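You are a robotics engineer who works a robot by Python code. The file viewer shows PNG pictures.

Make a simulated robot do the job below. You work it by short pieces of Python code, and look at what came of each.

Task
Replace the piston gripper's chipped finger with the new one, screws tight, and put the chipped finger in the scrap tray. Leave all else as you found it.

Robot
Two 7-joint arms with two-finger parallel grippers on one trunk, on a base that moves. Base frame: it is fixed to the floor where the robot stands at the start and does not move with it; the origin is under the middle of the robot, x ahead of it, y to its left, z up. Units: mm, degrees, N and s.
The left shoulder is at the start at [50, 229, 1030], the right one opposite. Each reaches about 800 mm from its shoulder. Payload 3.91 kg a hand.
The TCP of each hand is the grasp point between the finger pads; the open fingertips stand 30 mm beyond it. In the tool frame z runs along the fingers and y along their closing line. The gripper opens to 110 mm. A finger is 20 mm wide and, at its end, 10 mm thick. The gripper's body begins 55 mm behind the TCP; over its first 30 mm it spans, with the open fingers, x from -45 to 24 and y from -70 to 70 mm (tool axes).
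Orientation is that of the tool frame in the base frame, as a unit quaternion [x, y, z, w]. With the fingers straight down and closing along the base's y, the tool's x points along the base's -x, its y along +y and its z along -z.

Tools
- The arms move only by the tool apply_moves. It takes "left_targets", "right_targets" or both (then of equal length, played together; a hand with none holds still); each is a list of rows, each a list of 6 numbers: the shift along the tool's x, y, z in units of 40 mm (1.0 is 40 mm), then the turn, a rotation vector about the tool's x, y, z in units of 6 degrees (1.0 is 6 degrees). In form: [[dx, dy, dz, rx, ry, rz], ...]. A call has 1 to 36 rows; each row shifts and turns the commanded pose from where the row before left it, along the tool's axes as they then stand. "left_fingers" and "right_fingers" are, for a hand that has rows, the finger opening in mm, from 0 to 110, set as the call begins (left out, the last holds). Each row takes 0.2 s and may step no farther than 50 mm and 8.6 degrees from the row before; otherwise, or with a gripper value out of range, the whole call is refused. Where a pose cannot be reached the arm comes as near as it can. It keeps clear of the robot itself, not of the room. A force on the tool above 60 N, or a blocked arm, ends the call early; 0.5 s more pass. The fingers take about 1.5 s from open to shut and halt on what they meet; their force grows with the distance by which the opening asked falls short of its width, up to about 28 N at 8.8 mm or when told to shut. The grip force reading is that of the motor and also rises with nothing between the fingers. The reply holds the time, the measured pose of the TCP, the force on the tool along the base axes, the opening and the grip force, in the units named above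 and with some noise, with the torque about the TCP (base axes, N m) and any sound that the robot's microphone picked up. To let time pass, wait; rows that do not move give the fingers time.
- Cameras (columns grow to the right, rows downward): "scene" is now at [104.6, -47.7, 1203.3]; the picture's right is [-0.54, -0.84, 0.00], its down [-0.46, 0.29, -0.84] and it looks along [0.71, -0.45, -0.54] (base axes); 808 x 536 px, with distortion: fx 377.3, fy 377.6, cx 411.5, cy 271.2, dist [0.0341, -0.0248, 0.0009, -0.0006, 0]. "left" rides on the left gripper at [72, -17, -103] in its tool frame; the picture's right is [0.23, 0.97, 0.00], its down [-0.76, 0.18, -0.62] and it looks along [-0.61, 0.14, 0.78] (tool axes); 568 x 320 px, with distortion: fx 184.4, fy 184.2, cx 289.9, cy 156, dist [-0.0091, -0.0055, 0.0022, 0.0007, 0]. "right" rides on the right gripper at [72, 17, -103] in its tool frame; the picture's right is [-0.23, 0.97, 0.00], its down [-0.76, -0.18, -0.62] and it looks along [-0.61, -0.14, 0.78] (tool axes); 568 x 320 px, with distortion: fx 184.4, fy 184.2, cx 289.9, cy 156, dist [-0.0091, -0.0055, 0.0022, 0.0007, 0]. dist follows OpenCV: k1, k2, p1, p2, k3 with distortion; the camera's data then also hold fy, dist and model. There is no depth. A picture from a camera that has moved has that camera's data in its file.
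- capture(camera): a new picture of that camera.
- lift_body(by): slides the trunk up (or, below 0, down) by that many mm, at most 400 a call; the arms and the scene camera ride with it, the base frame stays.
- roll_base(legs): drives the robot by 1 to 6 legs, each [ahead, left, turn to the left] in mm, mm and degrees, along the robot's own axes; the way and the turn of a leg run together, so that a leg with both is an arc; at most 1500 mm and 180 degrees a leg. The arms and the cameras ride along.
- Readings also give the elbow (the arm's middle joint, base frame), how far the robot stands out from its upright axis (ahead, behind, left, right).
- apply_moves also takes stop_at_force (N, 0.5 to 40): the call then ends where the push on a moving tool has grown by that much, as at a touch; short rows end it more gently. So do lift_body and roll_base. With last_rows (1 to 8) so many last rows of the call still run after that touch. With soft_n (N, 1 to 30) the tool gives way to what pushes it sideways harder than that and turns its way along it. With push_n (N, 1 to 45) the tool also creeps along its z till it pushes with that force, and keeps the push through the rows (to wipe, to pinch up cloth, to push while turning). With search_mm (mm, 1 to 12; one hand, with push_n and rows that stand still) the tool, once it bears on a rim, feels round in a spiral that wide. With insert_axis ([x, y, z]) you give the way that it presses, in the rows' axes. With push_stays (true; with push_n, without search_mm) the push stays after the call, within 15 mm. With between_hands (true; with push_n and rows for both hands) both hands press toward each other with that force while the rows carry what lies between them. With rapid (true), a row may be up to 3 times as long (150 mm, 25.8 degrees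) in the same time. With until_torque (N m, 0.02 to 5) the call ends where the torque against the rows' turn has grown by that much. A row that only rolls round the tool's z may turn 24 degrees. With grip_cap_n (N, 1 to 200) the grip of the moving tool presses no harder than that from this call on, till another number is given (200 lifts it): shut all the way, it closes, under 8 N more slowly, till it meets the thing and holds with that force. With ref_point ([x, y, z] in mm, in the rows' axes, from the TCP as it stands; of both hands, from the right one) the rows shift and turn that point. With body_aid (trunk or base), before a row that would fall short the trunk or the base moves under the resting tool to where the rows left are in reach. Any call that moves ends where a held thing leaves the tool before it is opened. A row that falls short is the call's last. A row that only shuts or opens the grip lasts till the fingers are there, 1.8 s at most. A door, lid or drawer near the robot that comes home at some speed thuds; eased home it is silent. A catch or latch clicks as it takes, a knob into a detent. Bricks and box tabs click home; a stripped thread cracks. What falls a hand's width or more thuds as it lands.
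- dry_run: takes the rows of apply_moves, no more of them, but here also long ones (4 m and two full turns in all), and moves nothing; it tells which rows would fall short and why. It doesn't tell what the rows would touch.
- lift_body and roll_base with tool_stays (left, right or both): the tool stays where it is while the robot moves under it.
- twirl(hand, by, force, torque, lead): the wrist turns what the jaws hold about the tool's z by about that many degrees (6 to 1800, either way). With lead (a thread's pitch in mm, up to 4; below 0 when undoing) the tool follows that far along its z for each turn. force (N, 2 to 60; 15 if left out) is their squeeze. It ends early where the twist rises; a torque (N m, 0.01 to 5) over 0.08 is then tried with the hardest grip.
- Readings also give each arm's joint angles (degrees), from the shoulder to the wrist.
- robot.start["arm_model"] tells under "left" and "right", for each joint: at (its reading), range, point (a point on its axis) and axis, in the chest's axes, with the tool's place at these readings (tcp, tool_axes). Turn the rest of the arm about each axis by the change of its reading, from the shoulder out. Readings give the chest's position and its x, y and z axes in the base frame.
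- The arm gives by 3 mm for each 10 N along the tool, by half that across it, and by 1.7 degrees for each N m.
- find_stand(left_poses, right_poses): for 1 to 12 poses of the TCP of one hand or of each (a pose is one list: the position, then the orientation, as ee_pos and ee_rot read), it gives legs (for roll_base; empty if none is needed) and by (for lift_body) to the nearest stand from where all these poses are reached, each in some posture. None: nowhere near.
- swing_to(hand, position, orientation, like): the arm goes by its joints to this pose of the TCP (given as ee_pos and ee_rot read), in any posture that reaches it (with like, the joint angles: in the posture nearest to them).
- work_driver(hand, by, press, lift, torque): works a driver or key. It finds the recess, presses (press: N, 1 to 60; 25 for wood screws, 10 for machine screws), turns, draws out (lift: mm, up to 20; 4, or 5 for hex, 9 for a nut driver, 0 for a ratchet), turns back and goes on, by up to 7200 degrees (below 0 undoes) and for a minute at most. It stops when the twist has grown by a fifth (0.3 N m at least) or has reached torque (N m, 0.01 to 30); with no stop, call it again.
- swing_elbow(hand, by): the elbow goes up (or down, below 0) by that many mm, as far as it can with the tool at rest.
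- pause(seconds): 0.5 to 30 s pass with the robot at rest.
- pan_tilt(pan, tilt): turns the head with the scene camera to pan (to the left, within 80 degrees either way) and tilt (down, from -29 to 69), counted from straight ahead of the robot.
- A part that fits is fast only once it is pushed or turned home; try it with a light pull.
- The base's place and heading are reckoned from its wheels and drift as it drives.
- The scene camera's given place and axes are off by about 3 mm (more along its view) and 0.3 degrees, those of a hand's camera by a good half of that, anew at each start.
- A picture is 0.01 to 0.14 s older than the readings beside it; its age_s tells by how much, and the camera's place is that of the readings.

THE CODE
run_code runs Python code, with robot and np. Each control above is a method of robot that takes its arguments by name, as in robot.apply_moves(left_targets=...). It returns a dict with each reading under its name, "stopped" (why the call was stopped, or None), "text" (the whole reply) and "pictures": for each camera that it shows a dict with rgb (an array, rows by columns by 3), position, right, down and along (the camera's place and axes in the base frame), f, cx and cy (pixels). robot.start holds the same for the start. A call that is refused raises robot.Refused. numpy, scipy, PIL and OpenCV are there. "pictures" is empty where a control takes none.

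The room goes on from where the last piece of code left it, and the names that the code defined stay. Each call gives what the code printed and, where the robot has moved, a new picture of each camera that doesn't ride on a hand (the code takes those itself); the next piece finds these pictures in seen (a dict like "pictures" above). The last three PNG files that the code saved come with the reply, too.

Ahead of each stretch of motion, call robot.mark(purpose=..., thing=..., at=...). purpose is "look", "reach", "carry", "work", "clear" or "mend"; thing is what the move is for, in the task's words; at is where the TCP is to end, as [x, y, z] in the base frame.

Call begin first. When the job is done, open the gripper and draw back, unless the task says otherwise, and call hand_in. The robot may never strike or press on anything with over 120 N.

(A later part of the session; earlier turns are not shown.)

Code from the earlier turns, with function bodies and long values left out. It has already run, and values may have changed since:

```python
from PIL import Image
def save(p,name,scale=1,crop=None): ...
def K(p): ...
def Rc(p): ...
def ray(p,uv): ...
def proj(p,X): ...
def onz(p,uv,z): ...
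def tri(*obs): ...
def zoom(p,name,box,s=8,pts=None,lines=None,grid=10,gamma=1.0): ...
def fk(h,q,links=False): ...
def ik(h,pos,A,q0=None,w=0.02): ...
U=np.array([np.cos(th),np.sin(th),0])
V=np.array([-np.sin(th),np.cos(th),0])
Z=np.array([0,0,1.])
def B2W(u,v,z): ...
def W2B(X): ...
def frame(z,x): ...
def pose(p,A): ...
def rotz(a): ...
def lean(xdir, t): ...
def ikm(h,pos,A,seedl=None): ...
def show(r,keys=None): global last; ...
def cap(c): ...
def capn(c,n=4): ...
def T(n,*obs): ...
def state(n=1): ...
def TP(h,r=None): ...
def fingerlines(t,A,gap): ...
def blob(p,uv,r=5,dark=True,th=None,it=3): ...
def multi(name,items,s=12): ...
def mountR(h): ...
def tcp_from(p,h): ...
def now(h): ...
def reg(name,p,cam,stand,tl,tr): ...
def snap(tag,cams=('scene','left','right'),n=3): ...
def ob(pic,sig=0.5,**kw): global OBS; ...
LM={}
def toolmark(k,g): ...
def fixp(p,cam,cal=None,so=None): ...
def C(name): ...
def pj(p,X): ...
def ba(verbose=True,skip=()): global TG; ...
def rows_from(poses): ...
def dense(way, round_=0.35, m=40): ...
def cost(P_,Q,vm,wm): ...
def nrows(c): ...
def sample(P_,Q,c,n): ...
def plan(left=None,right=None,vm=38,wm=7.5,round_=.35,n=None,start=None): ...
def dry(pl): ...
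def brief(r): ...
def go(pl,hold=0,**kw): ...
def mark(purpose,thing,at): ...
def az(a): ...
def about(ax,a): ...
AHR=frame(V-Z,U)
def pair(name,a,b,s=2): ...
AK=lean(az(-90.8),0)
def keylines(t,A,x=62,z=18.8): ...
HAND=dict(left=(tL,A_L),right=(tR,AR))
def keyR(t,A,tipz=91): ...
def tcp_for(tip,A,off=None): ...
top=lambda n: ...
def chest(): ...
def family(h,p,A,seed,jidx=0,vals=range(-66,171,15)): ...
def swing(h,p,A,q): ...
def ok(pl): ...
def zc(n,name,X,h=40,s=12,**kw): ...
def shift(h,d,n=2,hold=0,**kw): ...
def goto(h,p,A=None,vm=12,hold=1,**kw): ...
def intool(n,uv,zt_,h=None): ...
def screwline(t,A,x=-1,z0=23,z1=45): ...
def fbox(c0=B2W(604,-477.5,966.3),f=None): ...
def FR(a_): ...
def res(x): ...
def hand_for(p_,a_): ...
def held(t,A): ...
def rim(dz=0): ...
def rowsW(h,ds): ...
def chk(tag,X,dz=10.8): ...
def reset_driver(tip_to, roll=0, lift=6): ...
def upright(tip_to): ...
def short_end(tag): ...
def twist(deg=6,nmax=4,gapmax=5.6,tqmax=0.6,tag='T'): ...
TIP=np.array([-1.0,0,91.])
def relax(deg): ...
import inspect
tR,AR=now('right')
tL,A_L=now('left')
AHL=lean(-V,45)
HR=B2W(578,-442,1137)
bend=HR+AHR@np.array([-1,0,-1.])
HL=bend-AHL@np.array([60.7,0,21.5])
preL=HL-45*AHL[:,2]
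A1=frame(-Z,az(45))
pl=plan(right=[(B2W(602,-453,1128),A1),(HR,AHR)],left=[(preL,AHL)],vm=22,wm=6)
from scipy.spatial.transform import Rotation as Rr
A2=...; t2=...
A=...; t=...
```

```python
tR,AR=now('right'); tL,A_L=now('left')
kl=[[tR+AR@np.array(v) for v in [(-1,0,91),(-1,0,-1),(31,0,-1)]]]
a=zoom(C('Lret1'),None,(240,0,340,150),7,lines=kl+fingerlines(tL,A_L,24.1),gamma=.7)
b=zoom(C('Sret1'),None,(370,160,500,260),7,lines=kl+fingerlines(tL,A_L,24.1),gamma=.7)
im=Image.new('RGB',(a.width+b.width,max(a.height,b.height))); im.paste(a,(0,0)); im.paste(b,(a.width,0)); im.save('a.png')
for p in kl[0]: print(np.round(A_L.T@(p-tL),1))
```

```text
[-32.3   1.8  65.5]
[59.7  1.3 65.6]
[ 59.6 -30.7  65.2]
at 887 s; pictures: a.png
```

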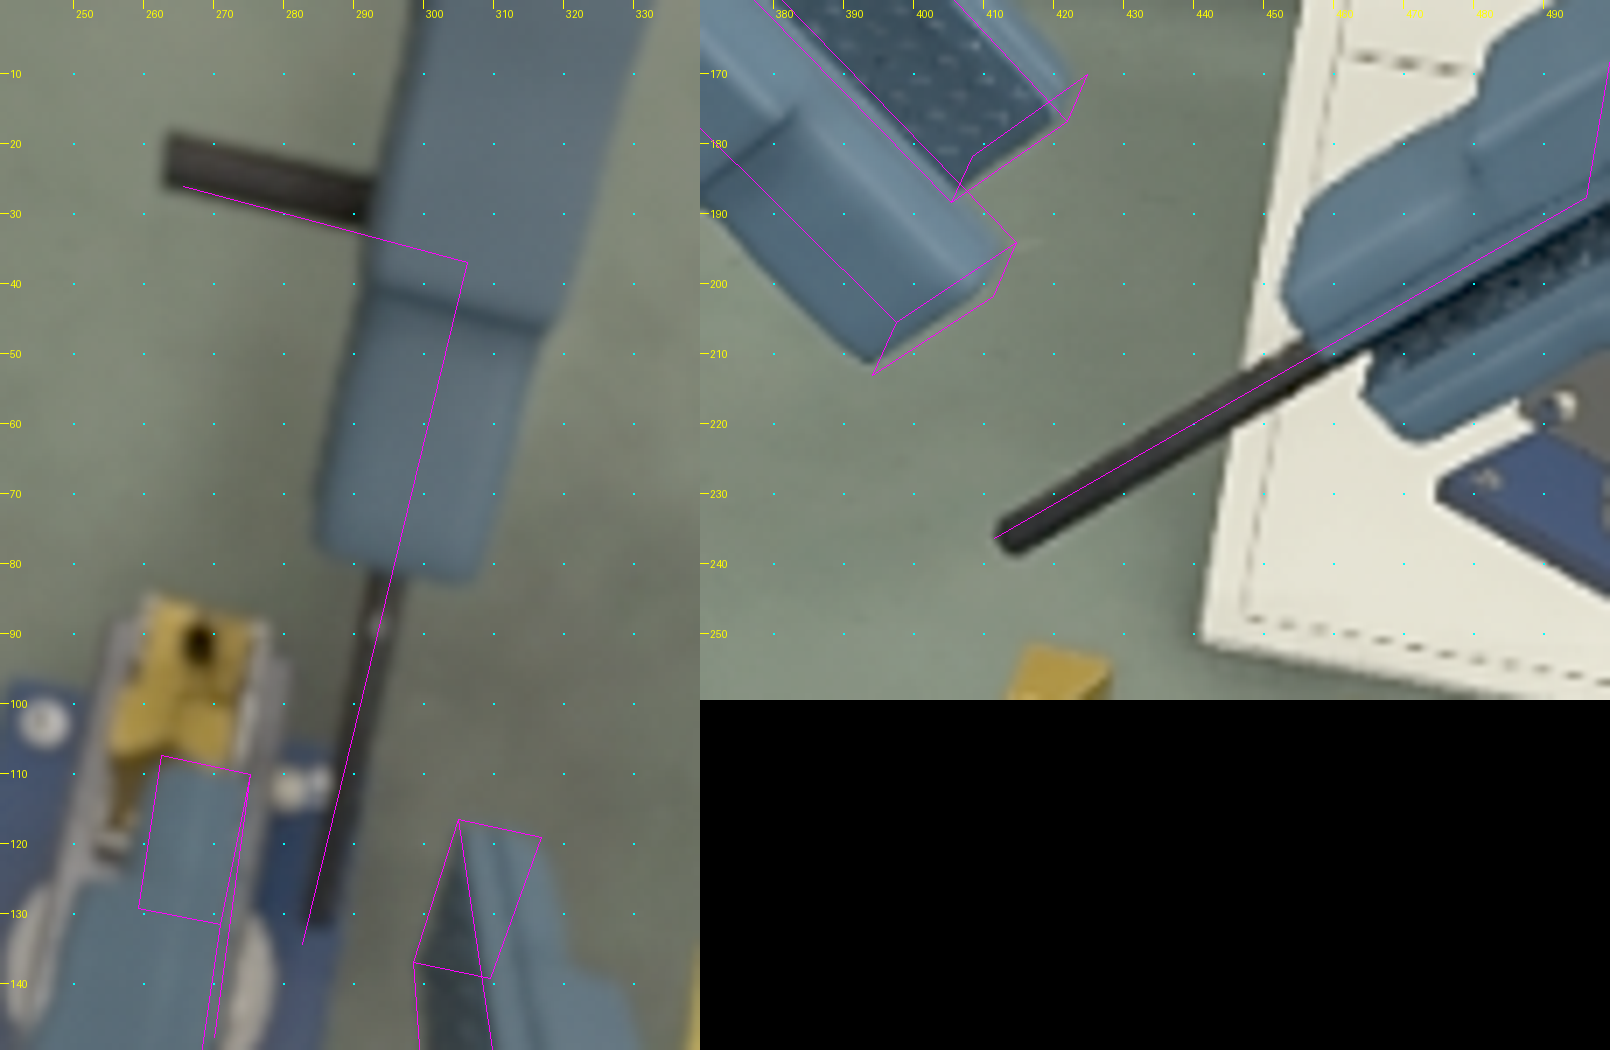

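```python
for uv in [(285,131.5),(295,81),(263,22.3),(292,28.5)]:
    print(np.round(intool('Lret1',uv,65.5),1))
X,e=tri((C('Lret1'),np.array((285,131.5))),(C('Sret1'),np.array((413,236.5))))
print(A_L.T@(X-tL),e)
# way to rack
pl2=plan(left=[(B2W(585,-250,1090),lean(-V,28)),(B2W(613,-128,960),AK),(B2W(613,-128,888),AK)])
print(robot.dry_run(**pl2)['text'])
```

```text
[-28.2   3.4  65.5]
[25.1  0.9 65.5]
[ 61.5 -33.1  65.5]
[ 62.6 -10.9  65.5]
[-28.86729232   3.71313536  65.62859337] [array([0.1, 0.6]), array([ 0.7, -0.2])]
every row is in reach
at 887 s; pictures: scene
```

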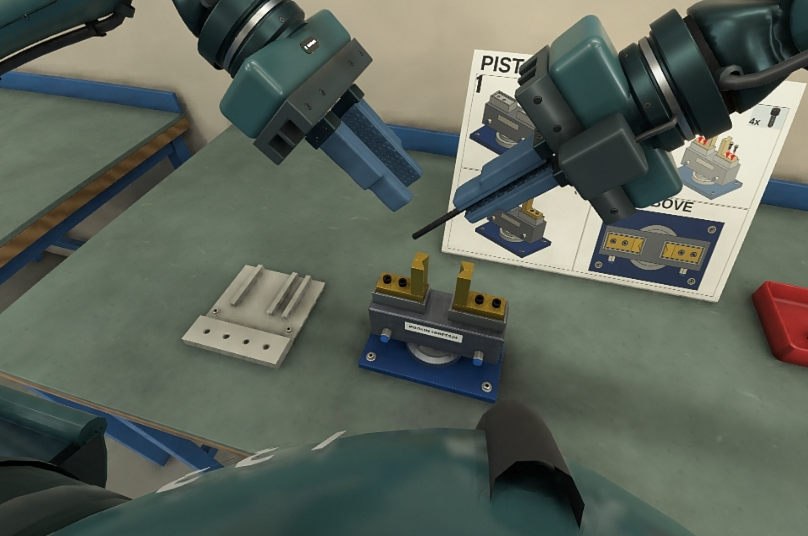

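```python
pT=tL+A_L@np.array([1.2,2.1,44.3]); AT=A_L@about([0,0,1],-2.4)
mark('reach','hex key, in the right hand',pT)
r=go(ok(plan(left=[(pT,AT)],vm=12)),hold=1)
snap('ret2')
tR,AR=now('right'); tL,A_L=now('left')
kl=keylines(tL,A_L,61.5,21.2)
a=zoom(C('Lret2'),None,(240,0,340,170),6,lines=kl+fingerlines(tL,A_L,24.1),gamma=.7)
b=zoom(C('Sret2'),None,(390,170,510,260),7,lines=kl+fingerlines(tL,A_L,24.1),gamma=.7)
im=Image.new('RGB',(a.width+b.width,max(a.height,b.height))); im.paste(a,(0,0)); im.paste(b,(a.width,0)); im.save('a.png')
for p in [tR+AR@np.array(v) for v in [(-1,0,91),(-1,0,-1),(31,0,-1)]]: print(np.round(A_L.T@(p-tL),1))
```

```text
t 888.9 stopped: None
  ! left joints allow a turn about the tool's z of: [160.0, -240.0]
  left uvz [ 575.1 -383.9 1111.1] F [0.4, 0.5, -0.8] M [0.01, -0.01, -0.02] gap 24.1 grip 0.1 q [100.0, 57.5, -82.1, 126.6, -59.6, 57.2, -20.3]
  right uvz [ 577.4 -440.9 1136.6] F [0.3, -0.1, -0.1] M [0.03, 0.03, 0.0] gap 4.4 grip 28.2 q [103.6, 38.8, -81.7, 119.8, -65.8, 54.4, 81.1]
[-32.7  -2.   22.2]
[59.3  1.1 22.3]
[ 60.4 -30.9  22.1]
at 889 s; pictures: scene, a.png
```

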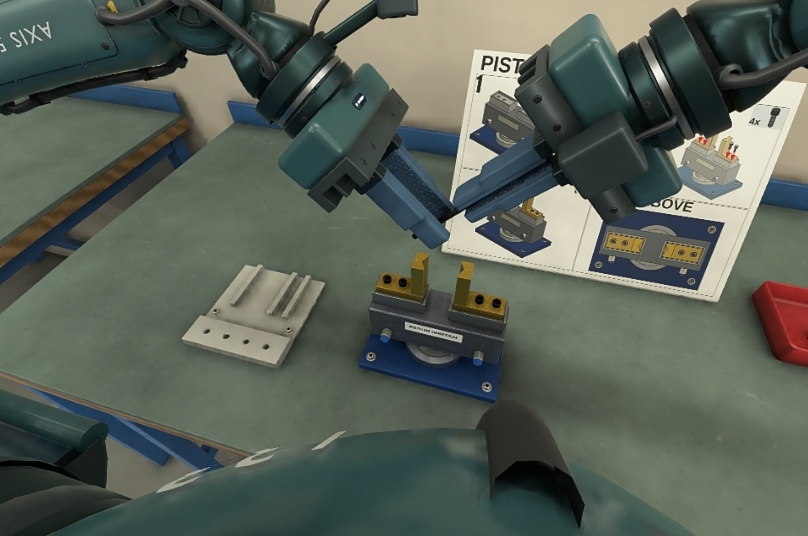

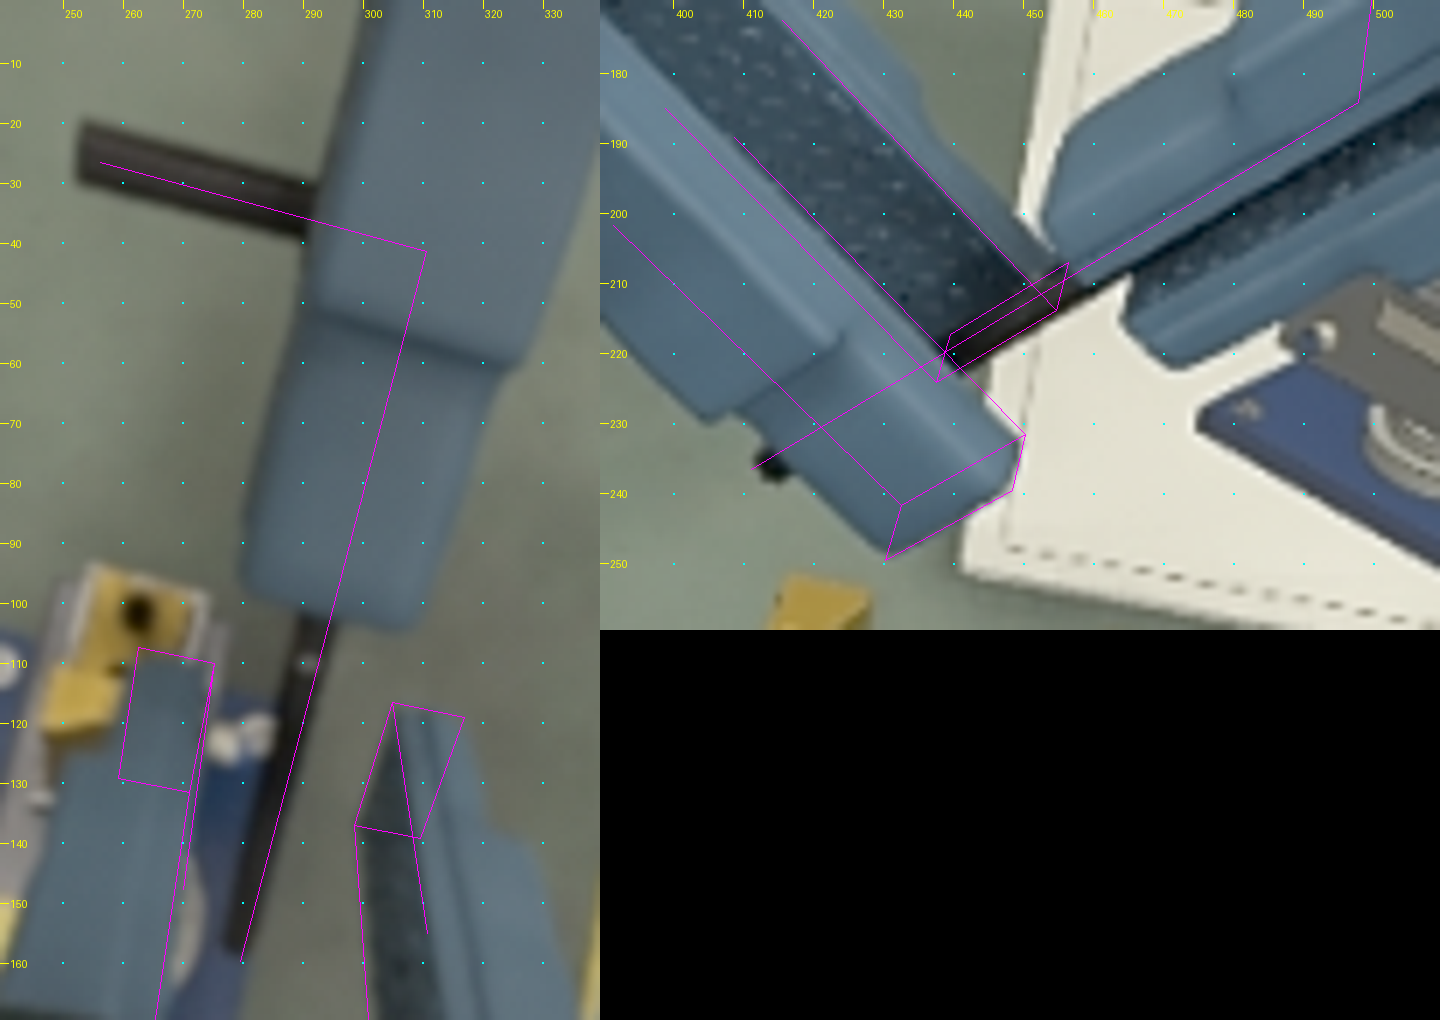

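```python
r=go({'left_targets':[[0]*6]},left_fingers=0)
snap('ret3',cams=('left',))
tL,A_L=now('left')
zoom(C('Lret3'),'a.png',(240,0,340,170),6,lines=keylines(tL,A_L,61.5,22.2),gamma=.7)
```

```text
t 889.7 stopped: None
  ! left joints allow a turn about the tool's z of: [160.0, -240.0]
  left uvz [ 575.2 -384.4 1112. ] F [1.4, 0.1, -0.1] M [0.0, 0.05, 0.11] gap 4.3 grip 28.2 q [100.0, 57.5, -82.1, 126.5, -59.7, 57.2, -20.2]
  right uvz [ 576.9 -440.9 1136.5] F [-0.9, -1.0, 0.1] M [0.03, 0.03, -0.01] gap 4.4 grip 28.3 q [103.6, 38.8, -81.7, 119.8, -65.8, 54.4, 81.1]
at 890 s; pictures: scene, a.png
```

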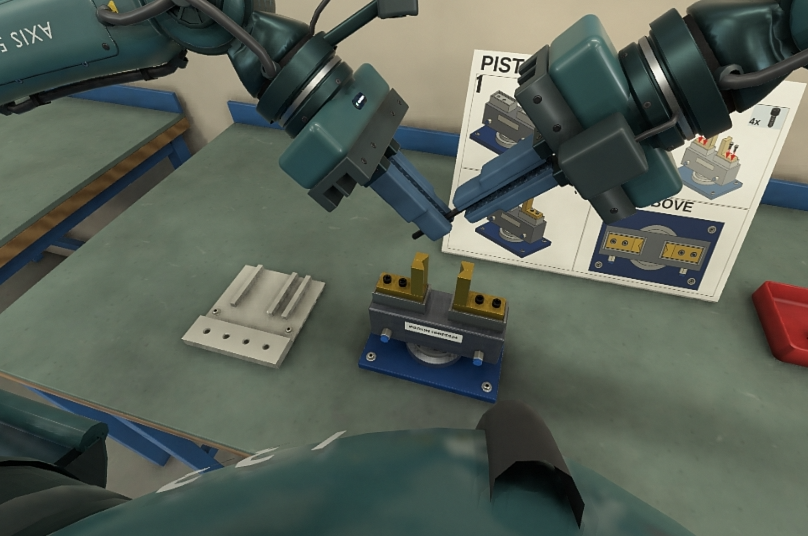

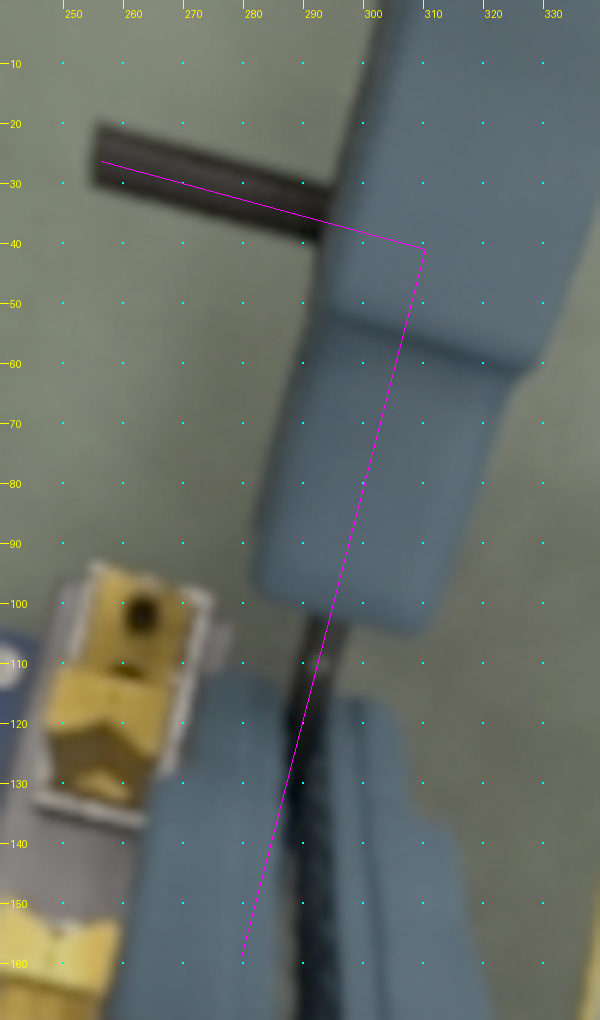

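```python
tR,AR=now('right')
pE=tR-AR[:,2]*85+B2W(-10,-35,-5)
plR=plan(right=[(tR-AR[:,2]*55,AR),(pE,AR)],vm=22)
plR={'right_targets':[[0]*6]*3+plR['right_targets']}
ok(plR)
mark('clear','hex key',pE)
r=go(plR,right_fingers=30)
snap('ret4')
tL,A_L=now('left')
a=zoom(C('Lret4'),None,(240,0,340,170),6,lines=keylines(tL,A_L,61.5,22.2),gamma=.7)
b=zoom(C('Sret4'),None,(390,140,520,260),7,lines=keylines(tL,A_L,61.5,22.2),gamma=.7)
im=Image.new('RGB',(a.width+b.width,max(a.height,b.height))); im.paste(a,(0,0)); im.paste(b,(a.width,0)); im.save('a.png')
```

```text
t 892.7 stopped: None
  ! right joints allow a turn about the tool's z of: [150.0, -260.0]
  left uvz [ 574.6 -384.5 1111.9] F [0.0, 0.3, 0.2] M [0.01, 0.02, 0.0] gap 4.3 grip 28.3 q [100.0, 57.5, -82.1, 126.6, -59.6, 57.2, -20.3]
  right uvz [ 567.7 -535.5 1190. ] F [0.4, -0.5, 1.0] M [0.04, -0.01, 0.0] gap 30.3 grip 0.0 q [105.1, 54.4, -72.2, 120.2, -51.6, 67.8, 70.9]
at 893 s; pictures: scene, a.png
```

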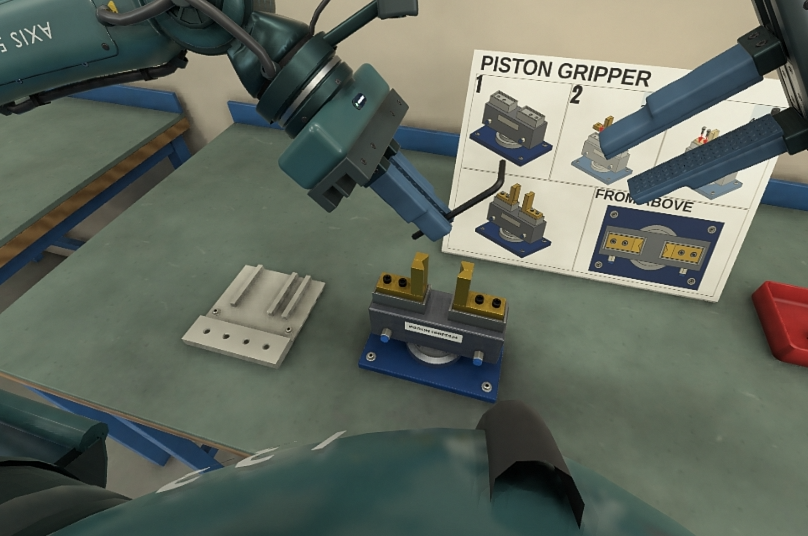

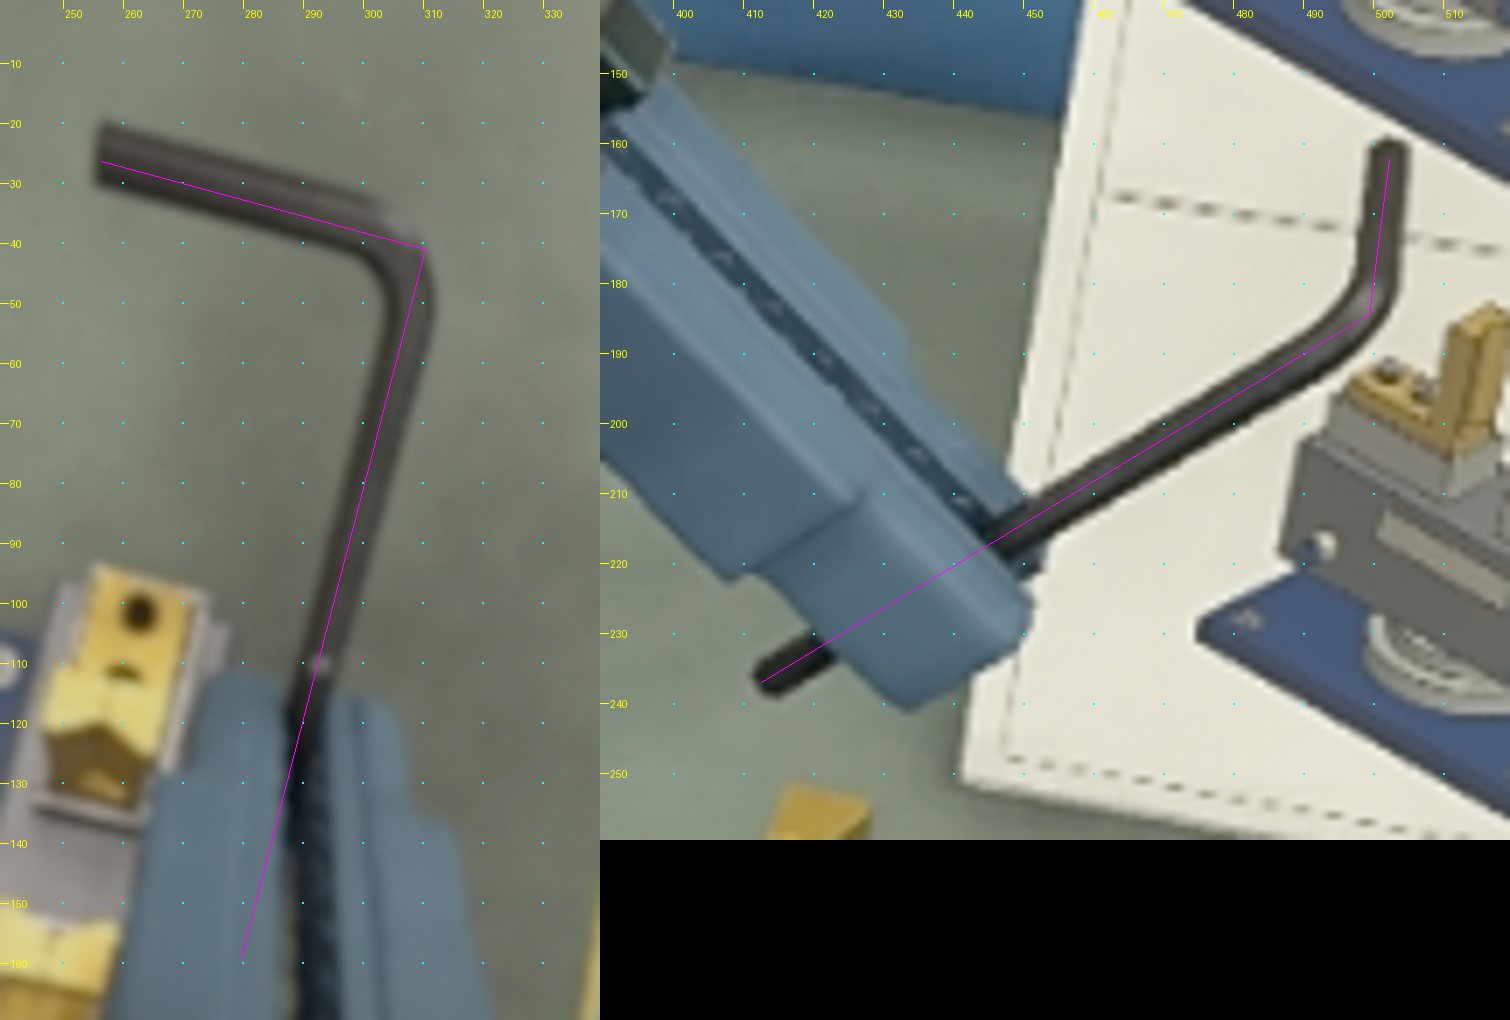

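```python
KL2=np.array([61.5,0,22.2])
bend0=B2W(613.2,-189,866.6)
pK=bend0-AK@KL2
print(W2B(pK))
pl=plan(left=[(B2W(590,-250,1085),lean(-V,25)),(pK+Z*75,AK),(pK+Z*16,AK)],vm=30,wm=6)
ok(pl)
t2,A2=now('left')
for r2 in pl['left_targets']:
    t2=t2+A2@(np.array(r2[:3])*40); A2=A2@Rr.from_rotvec(np.radians(np.array(r2[3:])*6)).as_matrix()
    print(np.round(W2B(t2)),np.round(W2B(t2+A2@KL2)))
mark('carry','hex key, back to its rack',pK)
r=go(pl,hold=1)
snap('ret5',cams=('scene','left'))
tL,A_L=now('left'); print(np.round(A_L,3))
orig=[[LM['tip'],bend0,LM['short']]]
a=zoom(C('Lret5'),None,(220,0,360,170),6,lines=keylines(tL,A_L,61.5,22.2)+orig,gamma=.8)
b=zoom(C('Sret5'),None,(190,210,340,370),6,lines=keylines(tL,A_L,61.5,22.2)+orig,gamma=.8)
im=Image.new('RGB',(a.width+b.width,max(a.height,b.height))); im.paste(a,(0,0)); im.paste(b,(a.width,0)); im.save('a.png')
```

```text
[ 614.05867409 -127.50599477  888.8       ]
[ 575. -379. 1111.] [ 578. -438. 1138.]
[ 577. -362. 1107.] [ 579. -422. 1132.]
[ 580. -335. 1102.] [ 582. -397. 1122.]
[ 584. -306. 1096.] [ 585. -370. 1112.]
[ 587. -278. 1089.] [ 587. -343. 1100.]
[ 591. -252. 1077.] [ 591. -317. 1083.]
[ 595. -228. 1061.] [ 594. -294. 1062.]
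[ 599. -206. 1042.] [ 598. -272. 1038.]
[ 603. -186. 1022.] [ 602. -251. 1013.]
[ 607. -165. 1001.] [ 606. -229.  988.]
[ 610. -146.  980.] [ 610. -209.  962.]
[ 613. -131.  955.] [ 613. -192.  934.]
[ 614. -128.  928.] [ 613. -189.  906.]
[ 614. -128.  911.] [ 613. -189.  888.]
[ 614. -128.  905.] [ 613. -189.  883.]
t 896.0 stopped: None
  ! left joints allow a turn about the tool's z of: [120.0, -220.0]
  left uvz [ 614.5 -126.6  904.2] F [1.0, 0.5, 0.0] M [0.0, 0.02, -0.02] gap 4.3 grip 27.9 q [85.4, 73.0, -97.5, 116.0, -96.4, 80.0, -46.8]
  right uvz [ 567.8 -535.1 1189.9] F [0.5, 0.4, 0.3] M [-0.02, 0.0, 0.01] gap 30.3 grip 0.1 q [104.6, 54.6, -72.6, 120.8, -52.1, 67.3, 70.8]
[[ 0.335 -0.942 -0.004]
 [-0.942 -0.335  0.001]
 [-0.003  0.003 -1.   ]]
at 896 s; pictures: scene, a.png
```

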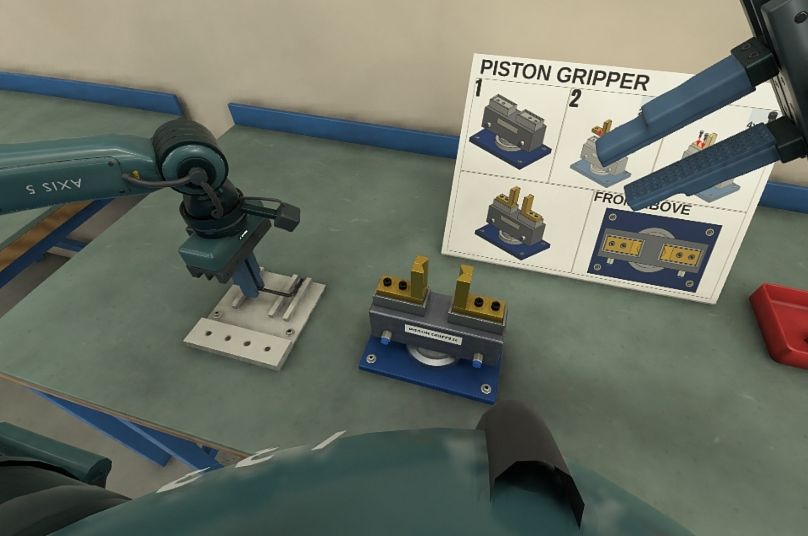

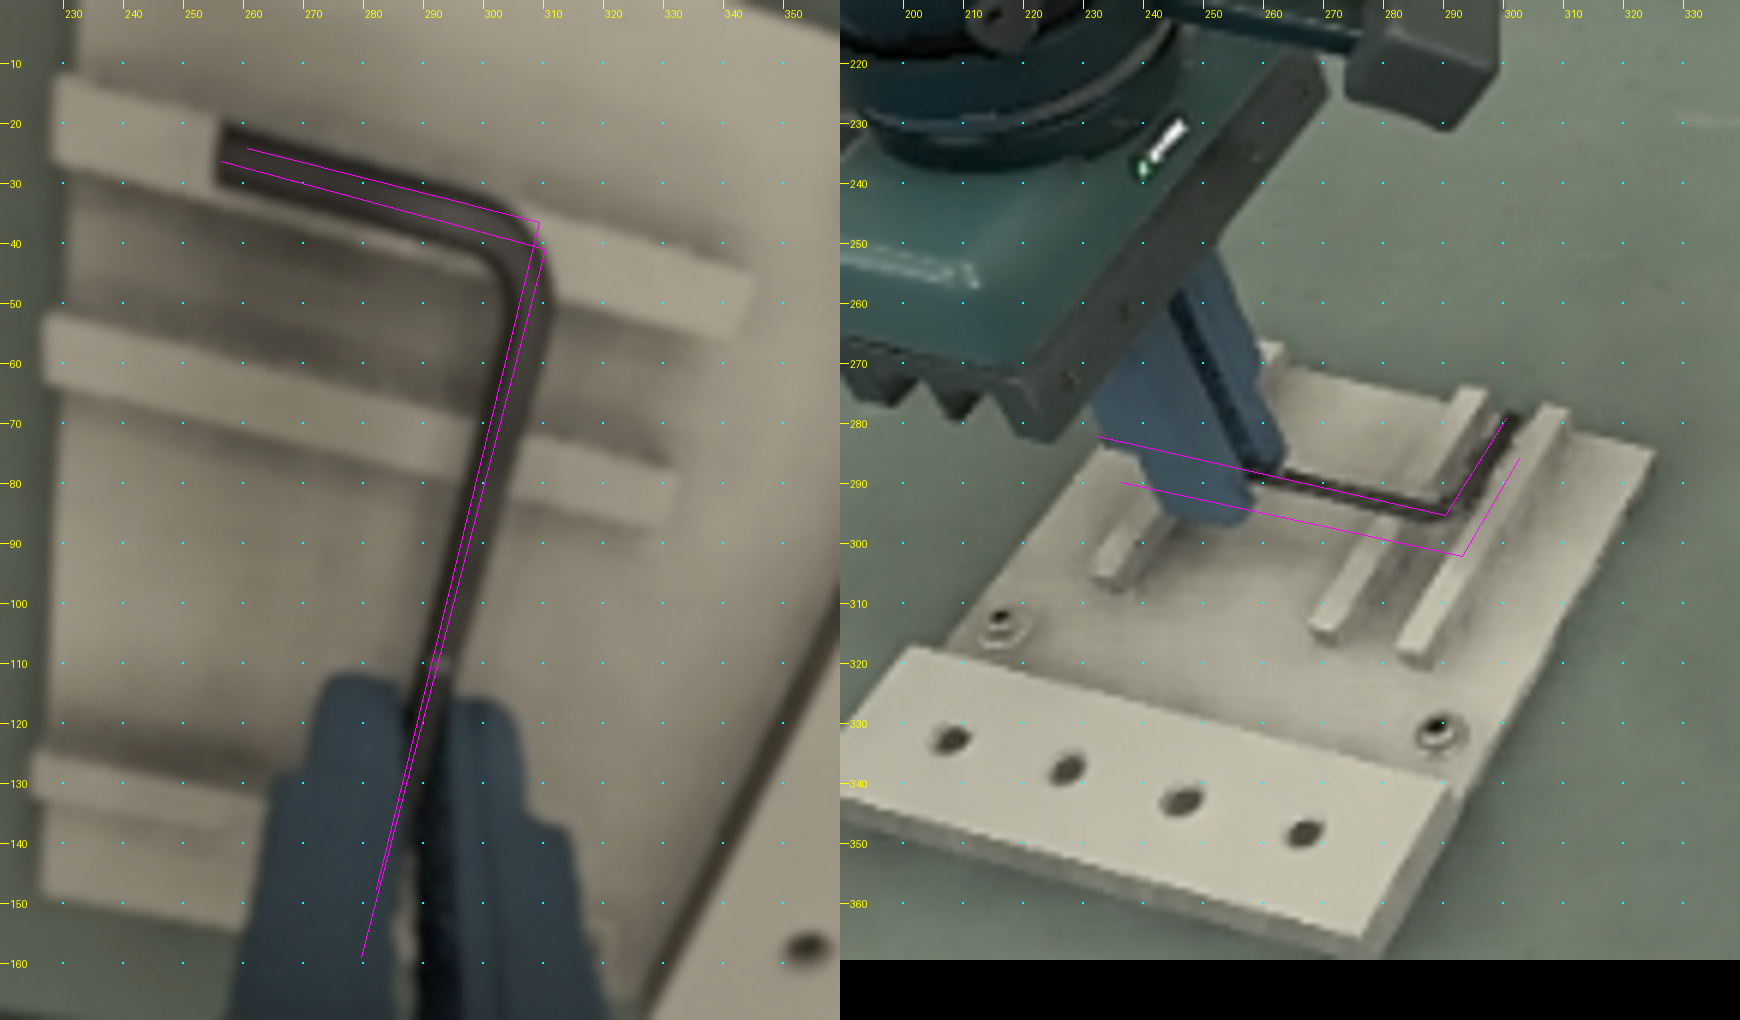

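```python
r=go(rowsW('left',[[0,0,-5],[0,0,-5],[0,0,-2.5],[0,0,-1.5],[0,0,-1],[0,0,-1],[0,0,-1],[0,0,-1]]),stop_at_force=3)
snap('ret6',cams=('scene','left'))
tL,A_L=now('left')
a=zoom(C('Lret6'),None,(220,0,360,170),6,lines=orig,gamma=.8)
b=zoom(C('Sret6'),None,(190,210,340,370),6,lines=orig,gamma=.8)
im=Image.new('RGB',(a.width+b.width,max(a.height,b.height))); im.paste(a,(0,0)); im.paste(b,(a.width,0)); im.save('a.png')
```

```text
t 898.1 stopped: None
  ! left joints allow a turn about the tool's z of: [120.0, -220.0]
  left uvz [ 615.3 -127.9  889. ] F [0.5, 0.9, 2.3] M [-0.14, -0.04, 0.0] gap 4.3 grip 27.3 q [83.4, 72.6, -98.3, 115.3, -97.9, 77.7, -46.7]
  right uvz [ 567.8 -535.3 1189.8] F [-0.1, 0.6, 1.1] M [-0.02, -0.01, 0.01] gap 30.3 grip 0.1 q [104.6, 54.7, -72.6, 120.8, -52.1, 67.3, 70.8]
at 898 s; pictures: scene, a.png
```

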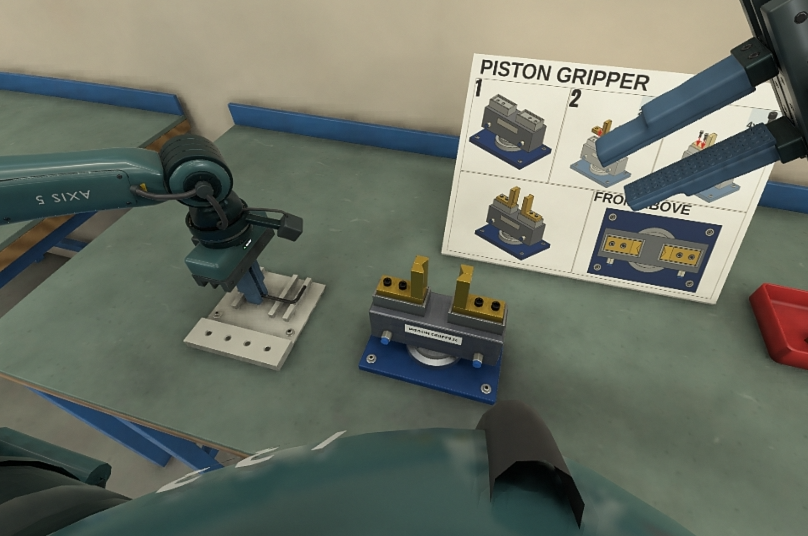

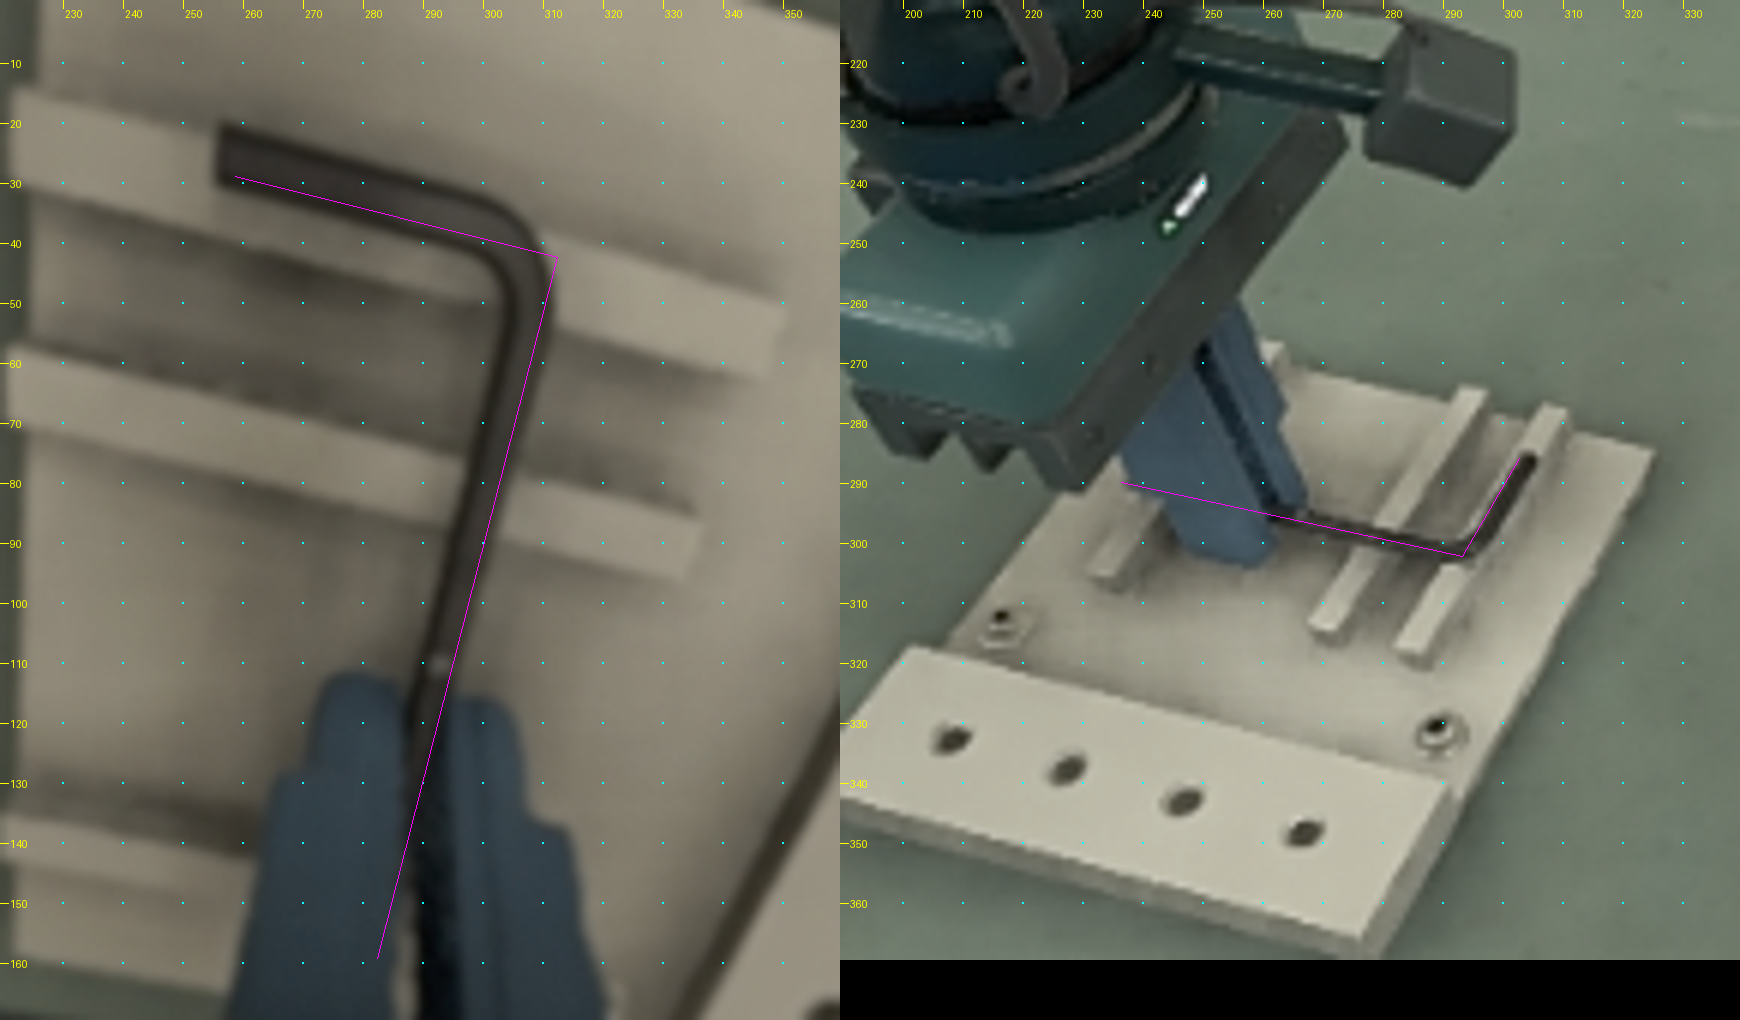

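```python
r=go(rowsW('left',[B2W(-0.5,1.1,0.2),B2W(-0.5,1.1,0.1)]),hold=1)
snap('ret7',cams=('scene','left'))
a=zoom(C('Lret7'),None,(220,0,360,170),6,lines=orig,gamma=.8)
b=zoom(C('Sret7'),None,(190,210,340,370),6,lines=orig,gamma=.8)
im=Image.new('RGB',(a.width+b.width,max(a.height,b.height))); im.paste(a,(0,0)); im.paste(b,(a.width,0)); im.save('a.png')
```

```text
t 898.8 stopped: None
  ! left joints allow a turn about the tool's z of: [120.0, -220.0]
  left uvz [ 614.4 -125.9  888.1] F [0.2, 0.2, 3.5] M [-0.11, -0.07, 0.0] gap 4.3 grip 28.1 q [83.4, 73.0, -98.2, 115.5, -97.9, 77.6, -46.9]
  right uvz [ 567.8 -535.3 1189.9] F [-0.2, 0.1, 0.1] M [0.01, 0.01, -0.03] gap 30.3 grip 0.1 q [104.6, 54.7, -72.6, 120.8, -52.1, 67.3, 70.8]
at 899 s; pictures: scene, a.png
```

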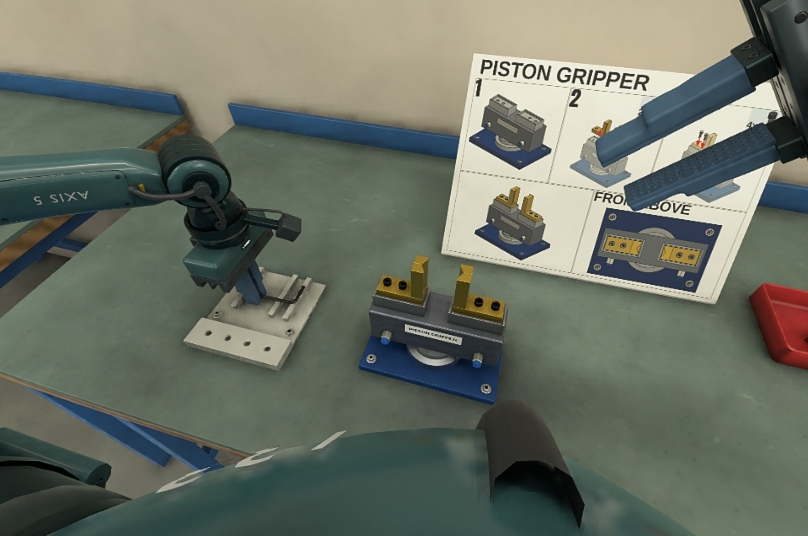

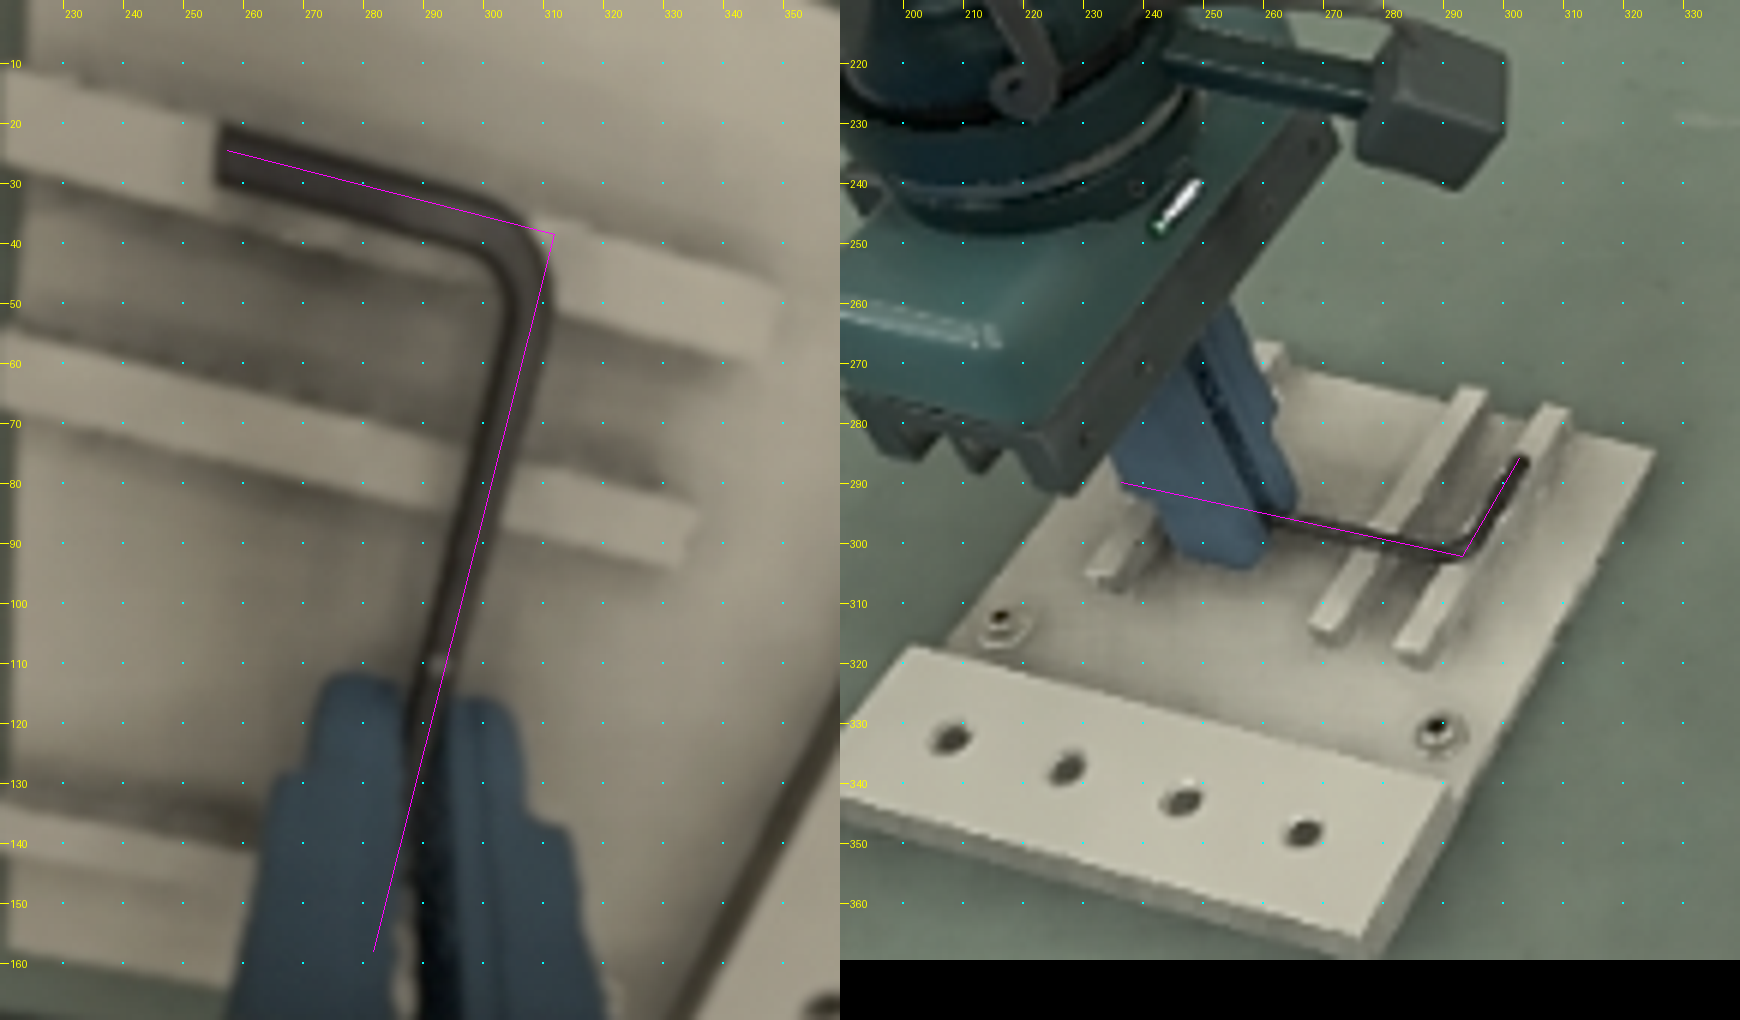

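```python
tL,A_L=now('left')
pE=B2W(570,-120,1070)
pl=plan(left=[(tL+Z*60,A_L),(pE,lean(-V,15))],vm=28)
pl={'left_targets':[[0]*6]*4+pl['left_targets']}
ok(pl)
mark('clear','hex key',pE)
r=go(pl,left_fingers=30)
snap('fin',n=5)
save(C('Sfin'),'a.png',1.8)
pair('b.png',C('Lfin'),C('Rfin'))
a=zoom(C('Sfin'),None,(175,240,340,380),6,lines=orig,gamma=.9,grid=0)
b=zoom(C('Sfin'),None,(350,240,520,410),6,gamma=.9,grid=0)
im=Image.new('RGB',(a.width+b.width,max(a.height,b.height))); im.paste(a,(0,0)); im.paste(b,(a.width,0)); im.save('c.png')
```

```text
t 902.6 stopped: None
  ! left joints allow a turn about the tool's z of: [120.0, -220.0]
  left uvz [ 567.9 -119.1 1069. ] F [0.6, -0.5, -0.4] M [0.03, 0.0, 0.0] gap 29.4 grip 0.1 q [97.8, 85.6, -79.6, 119.4, -68.2, 96.8, -52.5]
  right uvz [ 567.9 -535.3 1189.9] F [0.5, -0.4, -1.0] M [0.03, -0.02, 0.01] gap 30.3 grip 0.0 q [104.6, 54.7, -72.6, 120.8, -52.1, 67.3, 70.8]
at 903 s; pictures: scene, a.png, b.png
```

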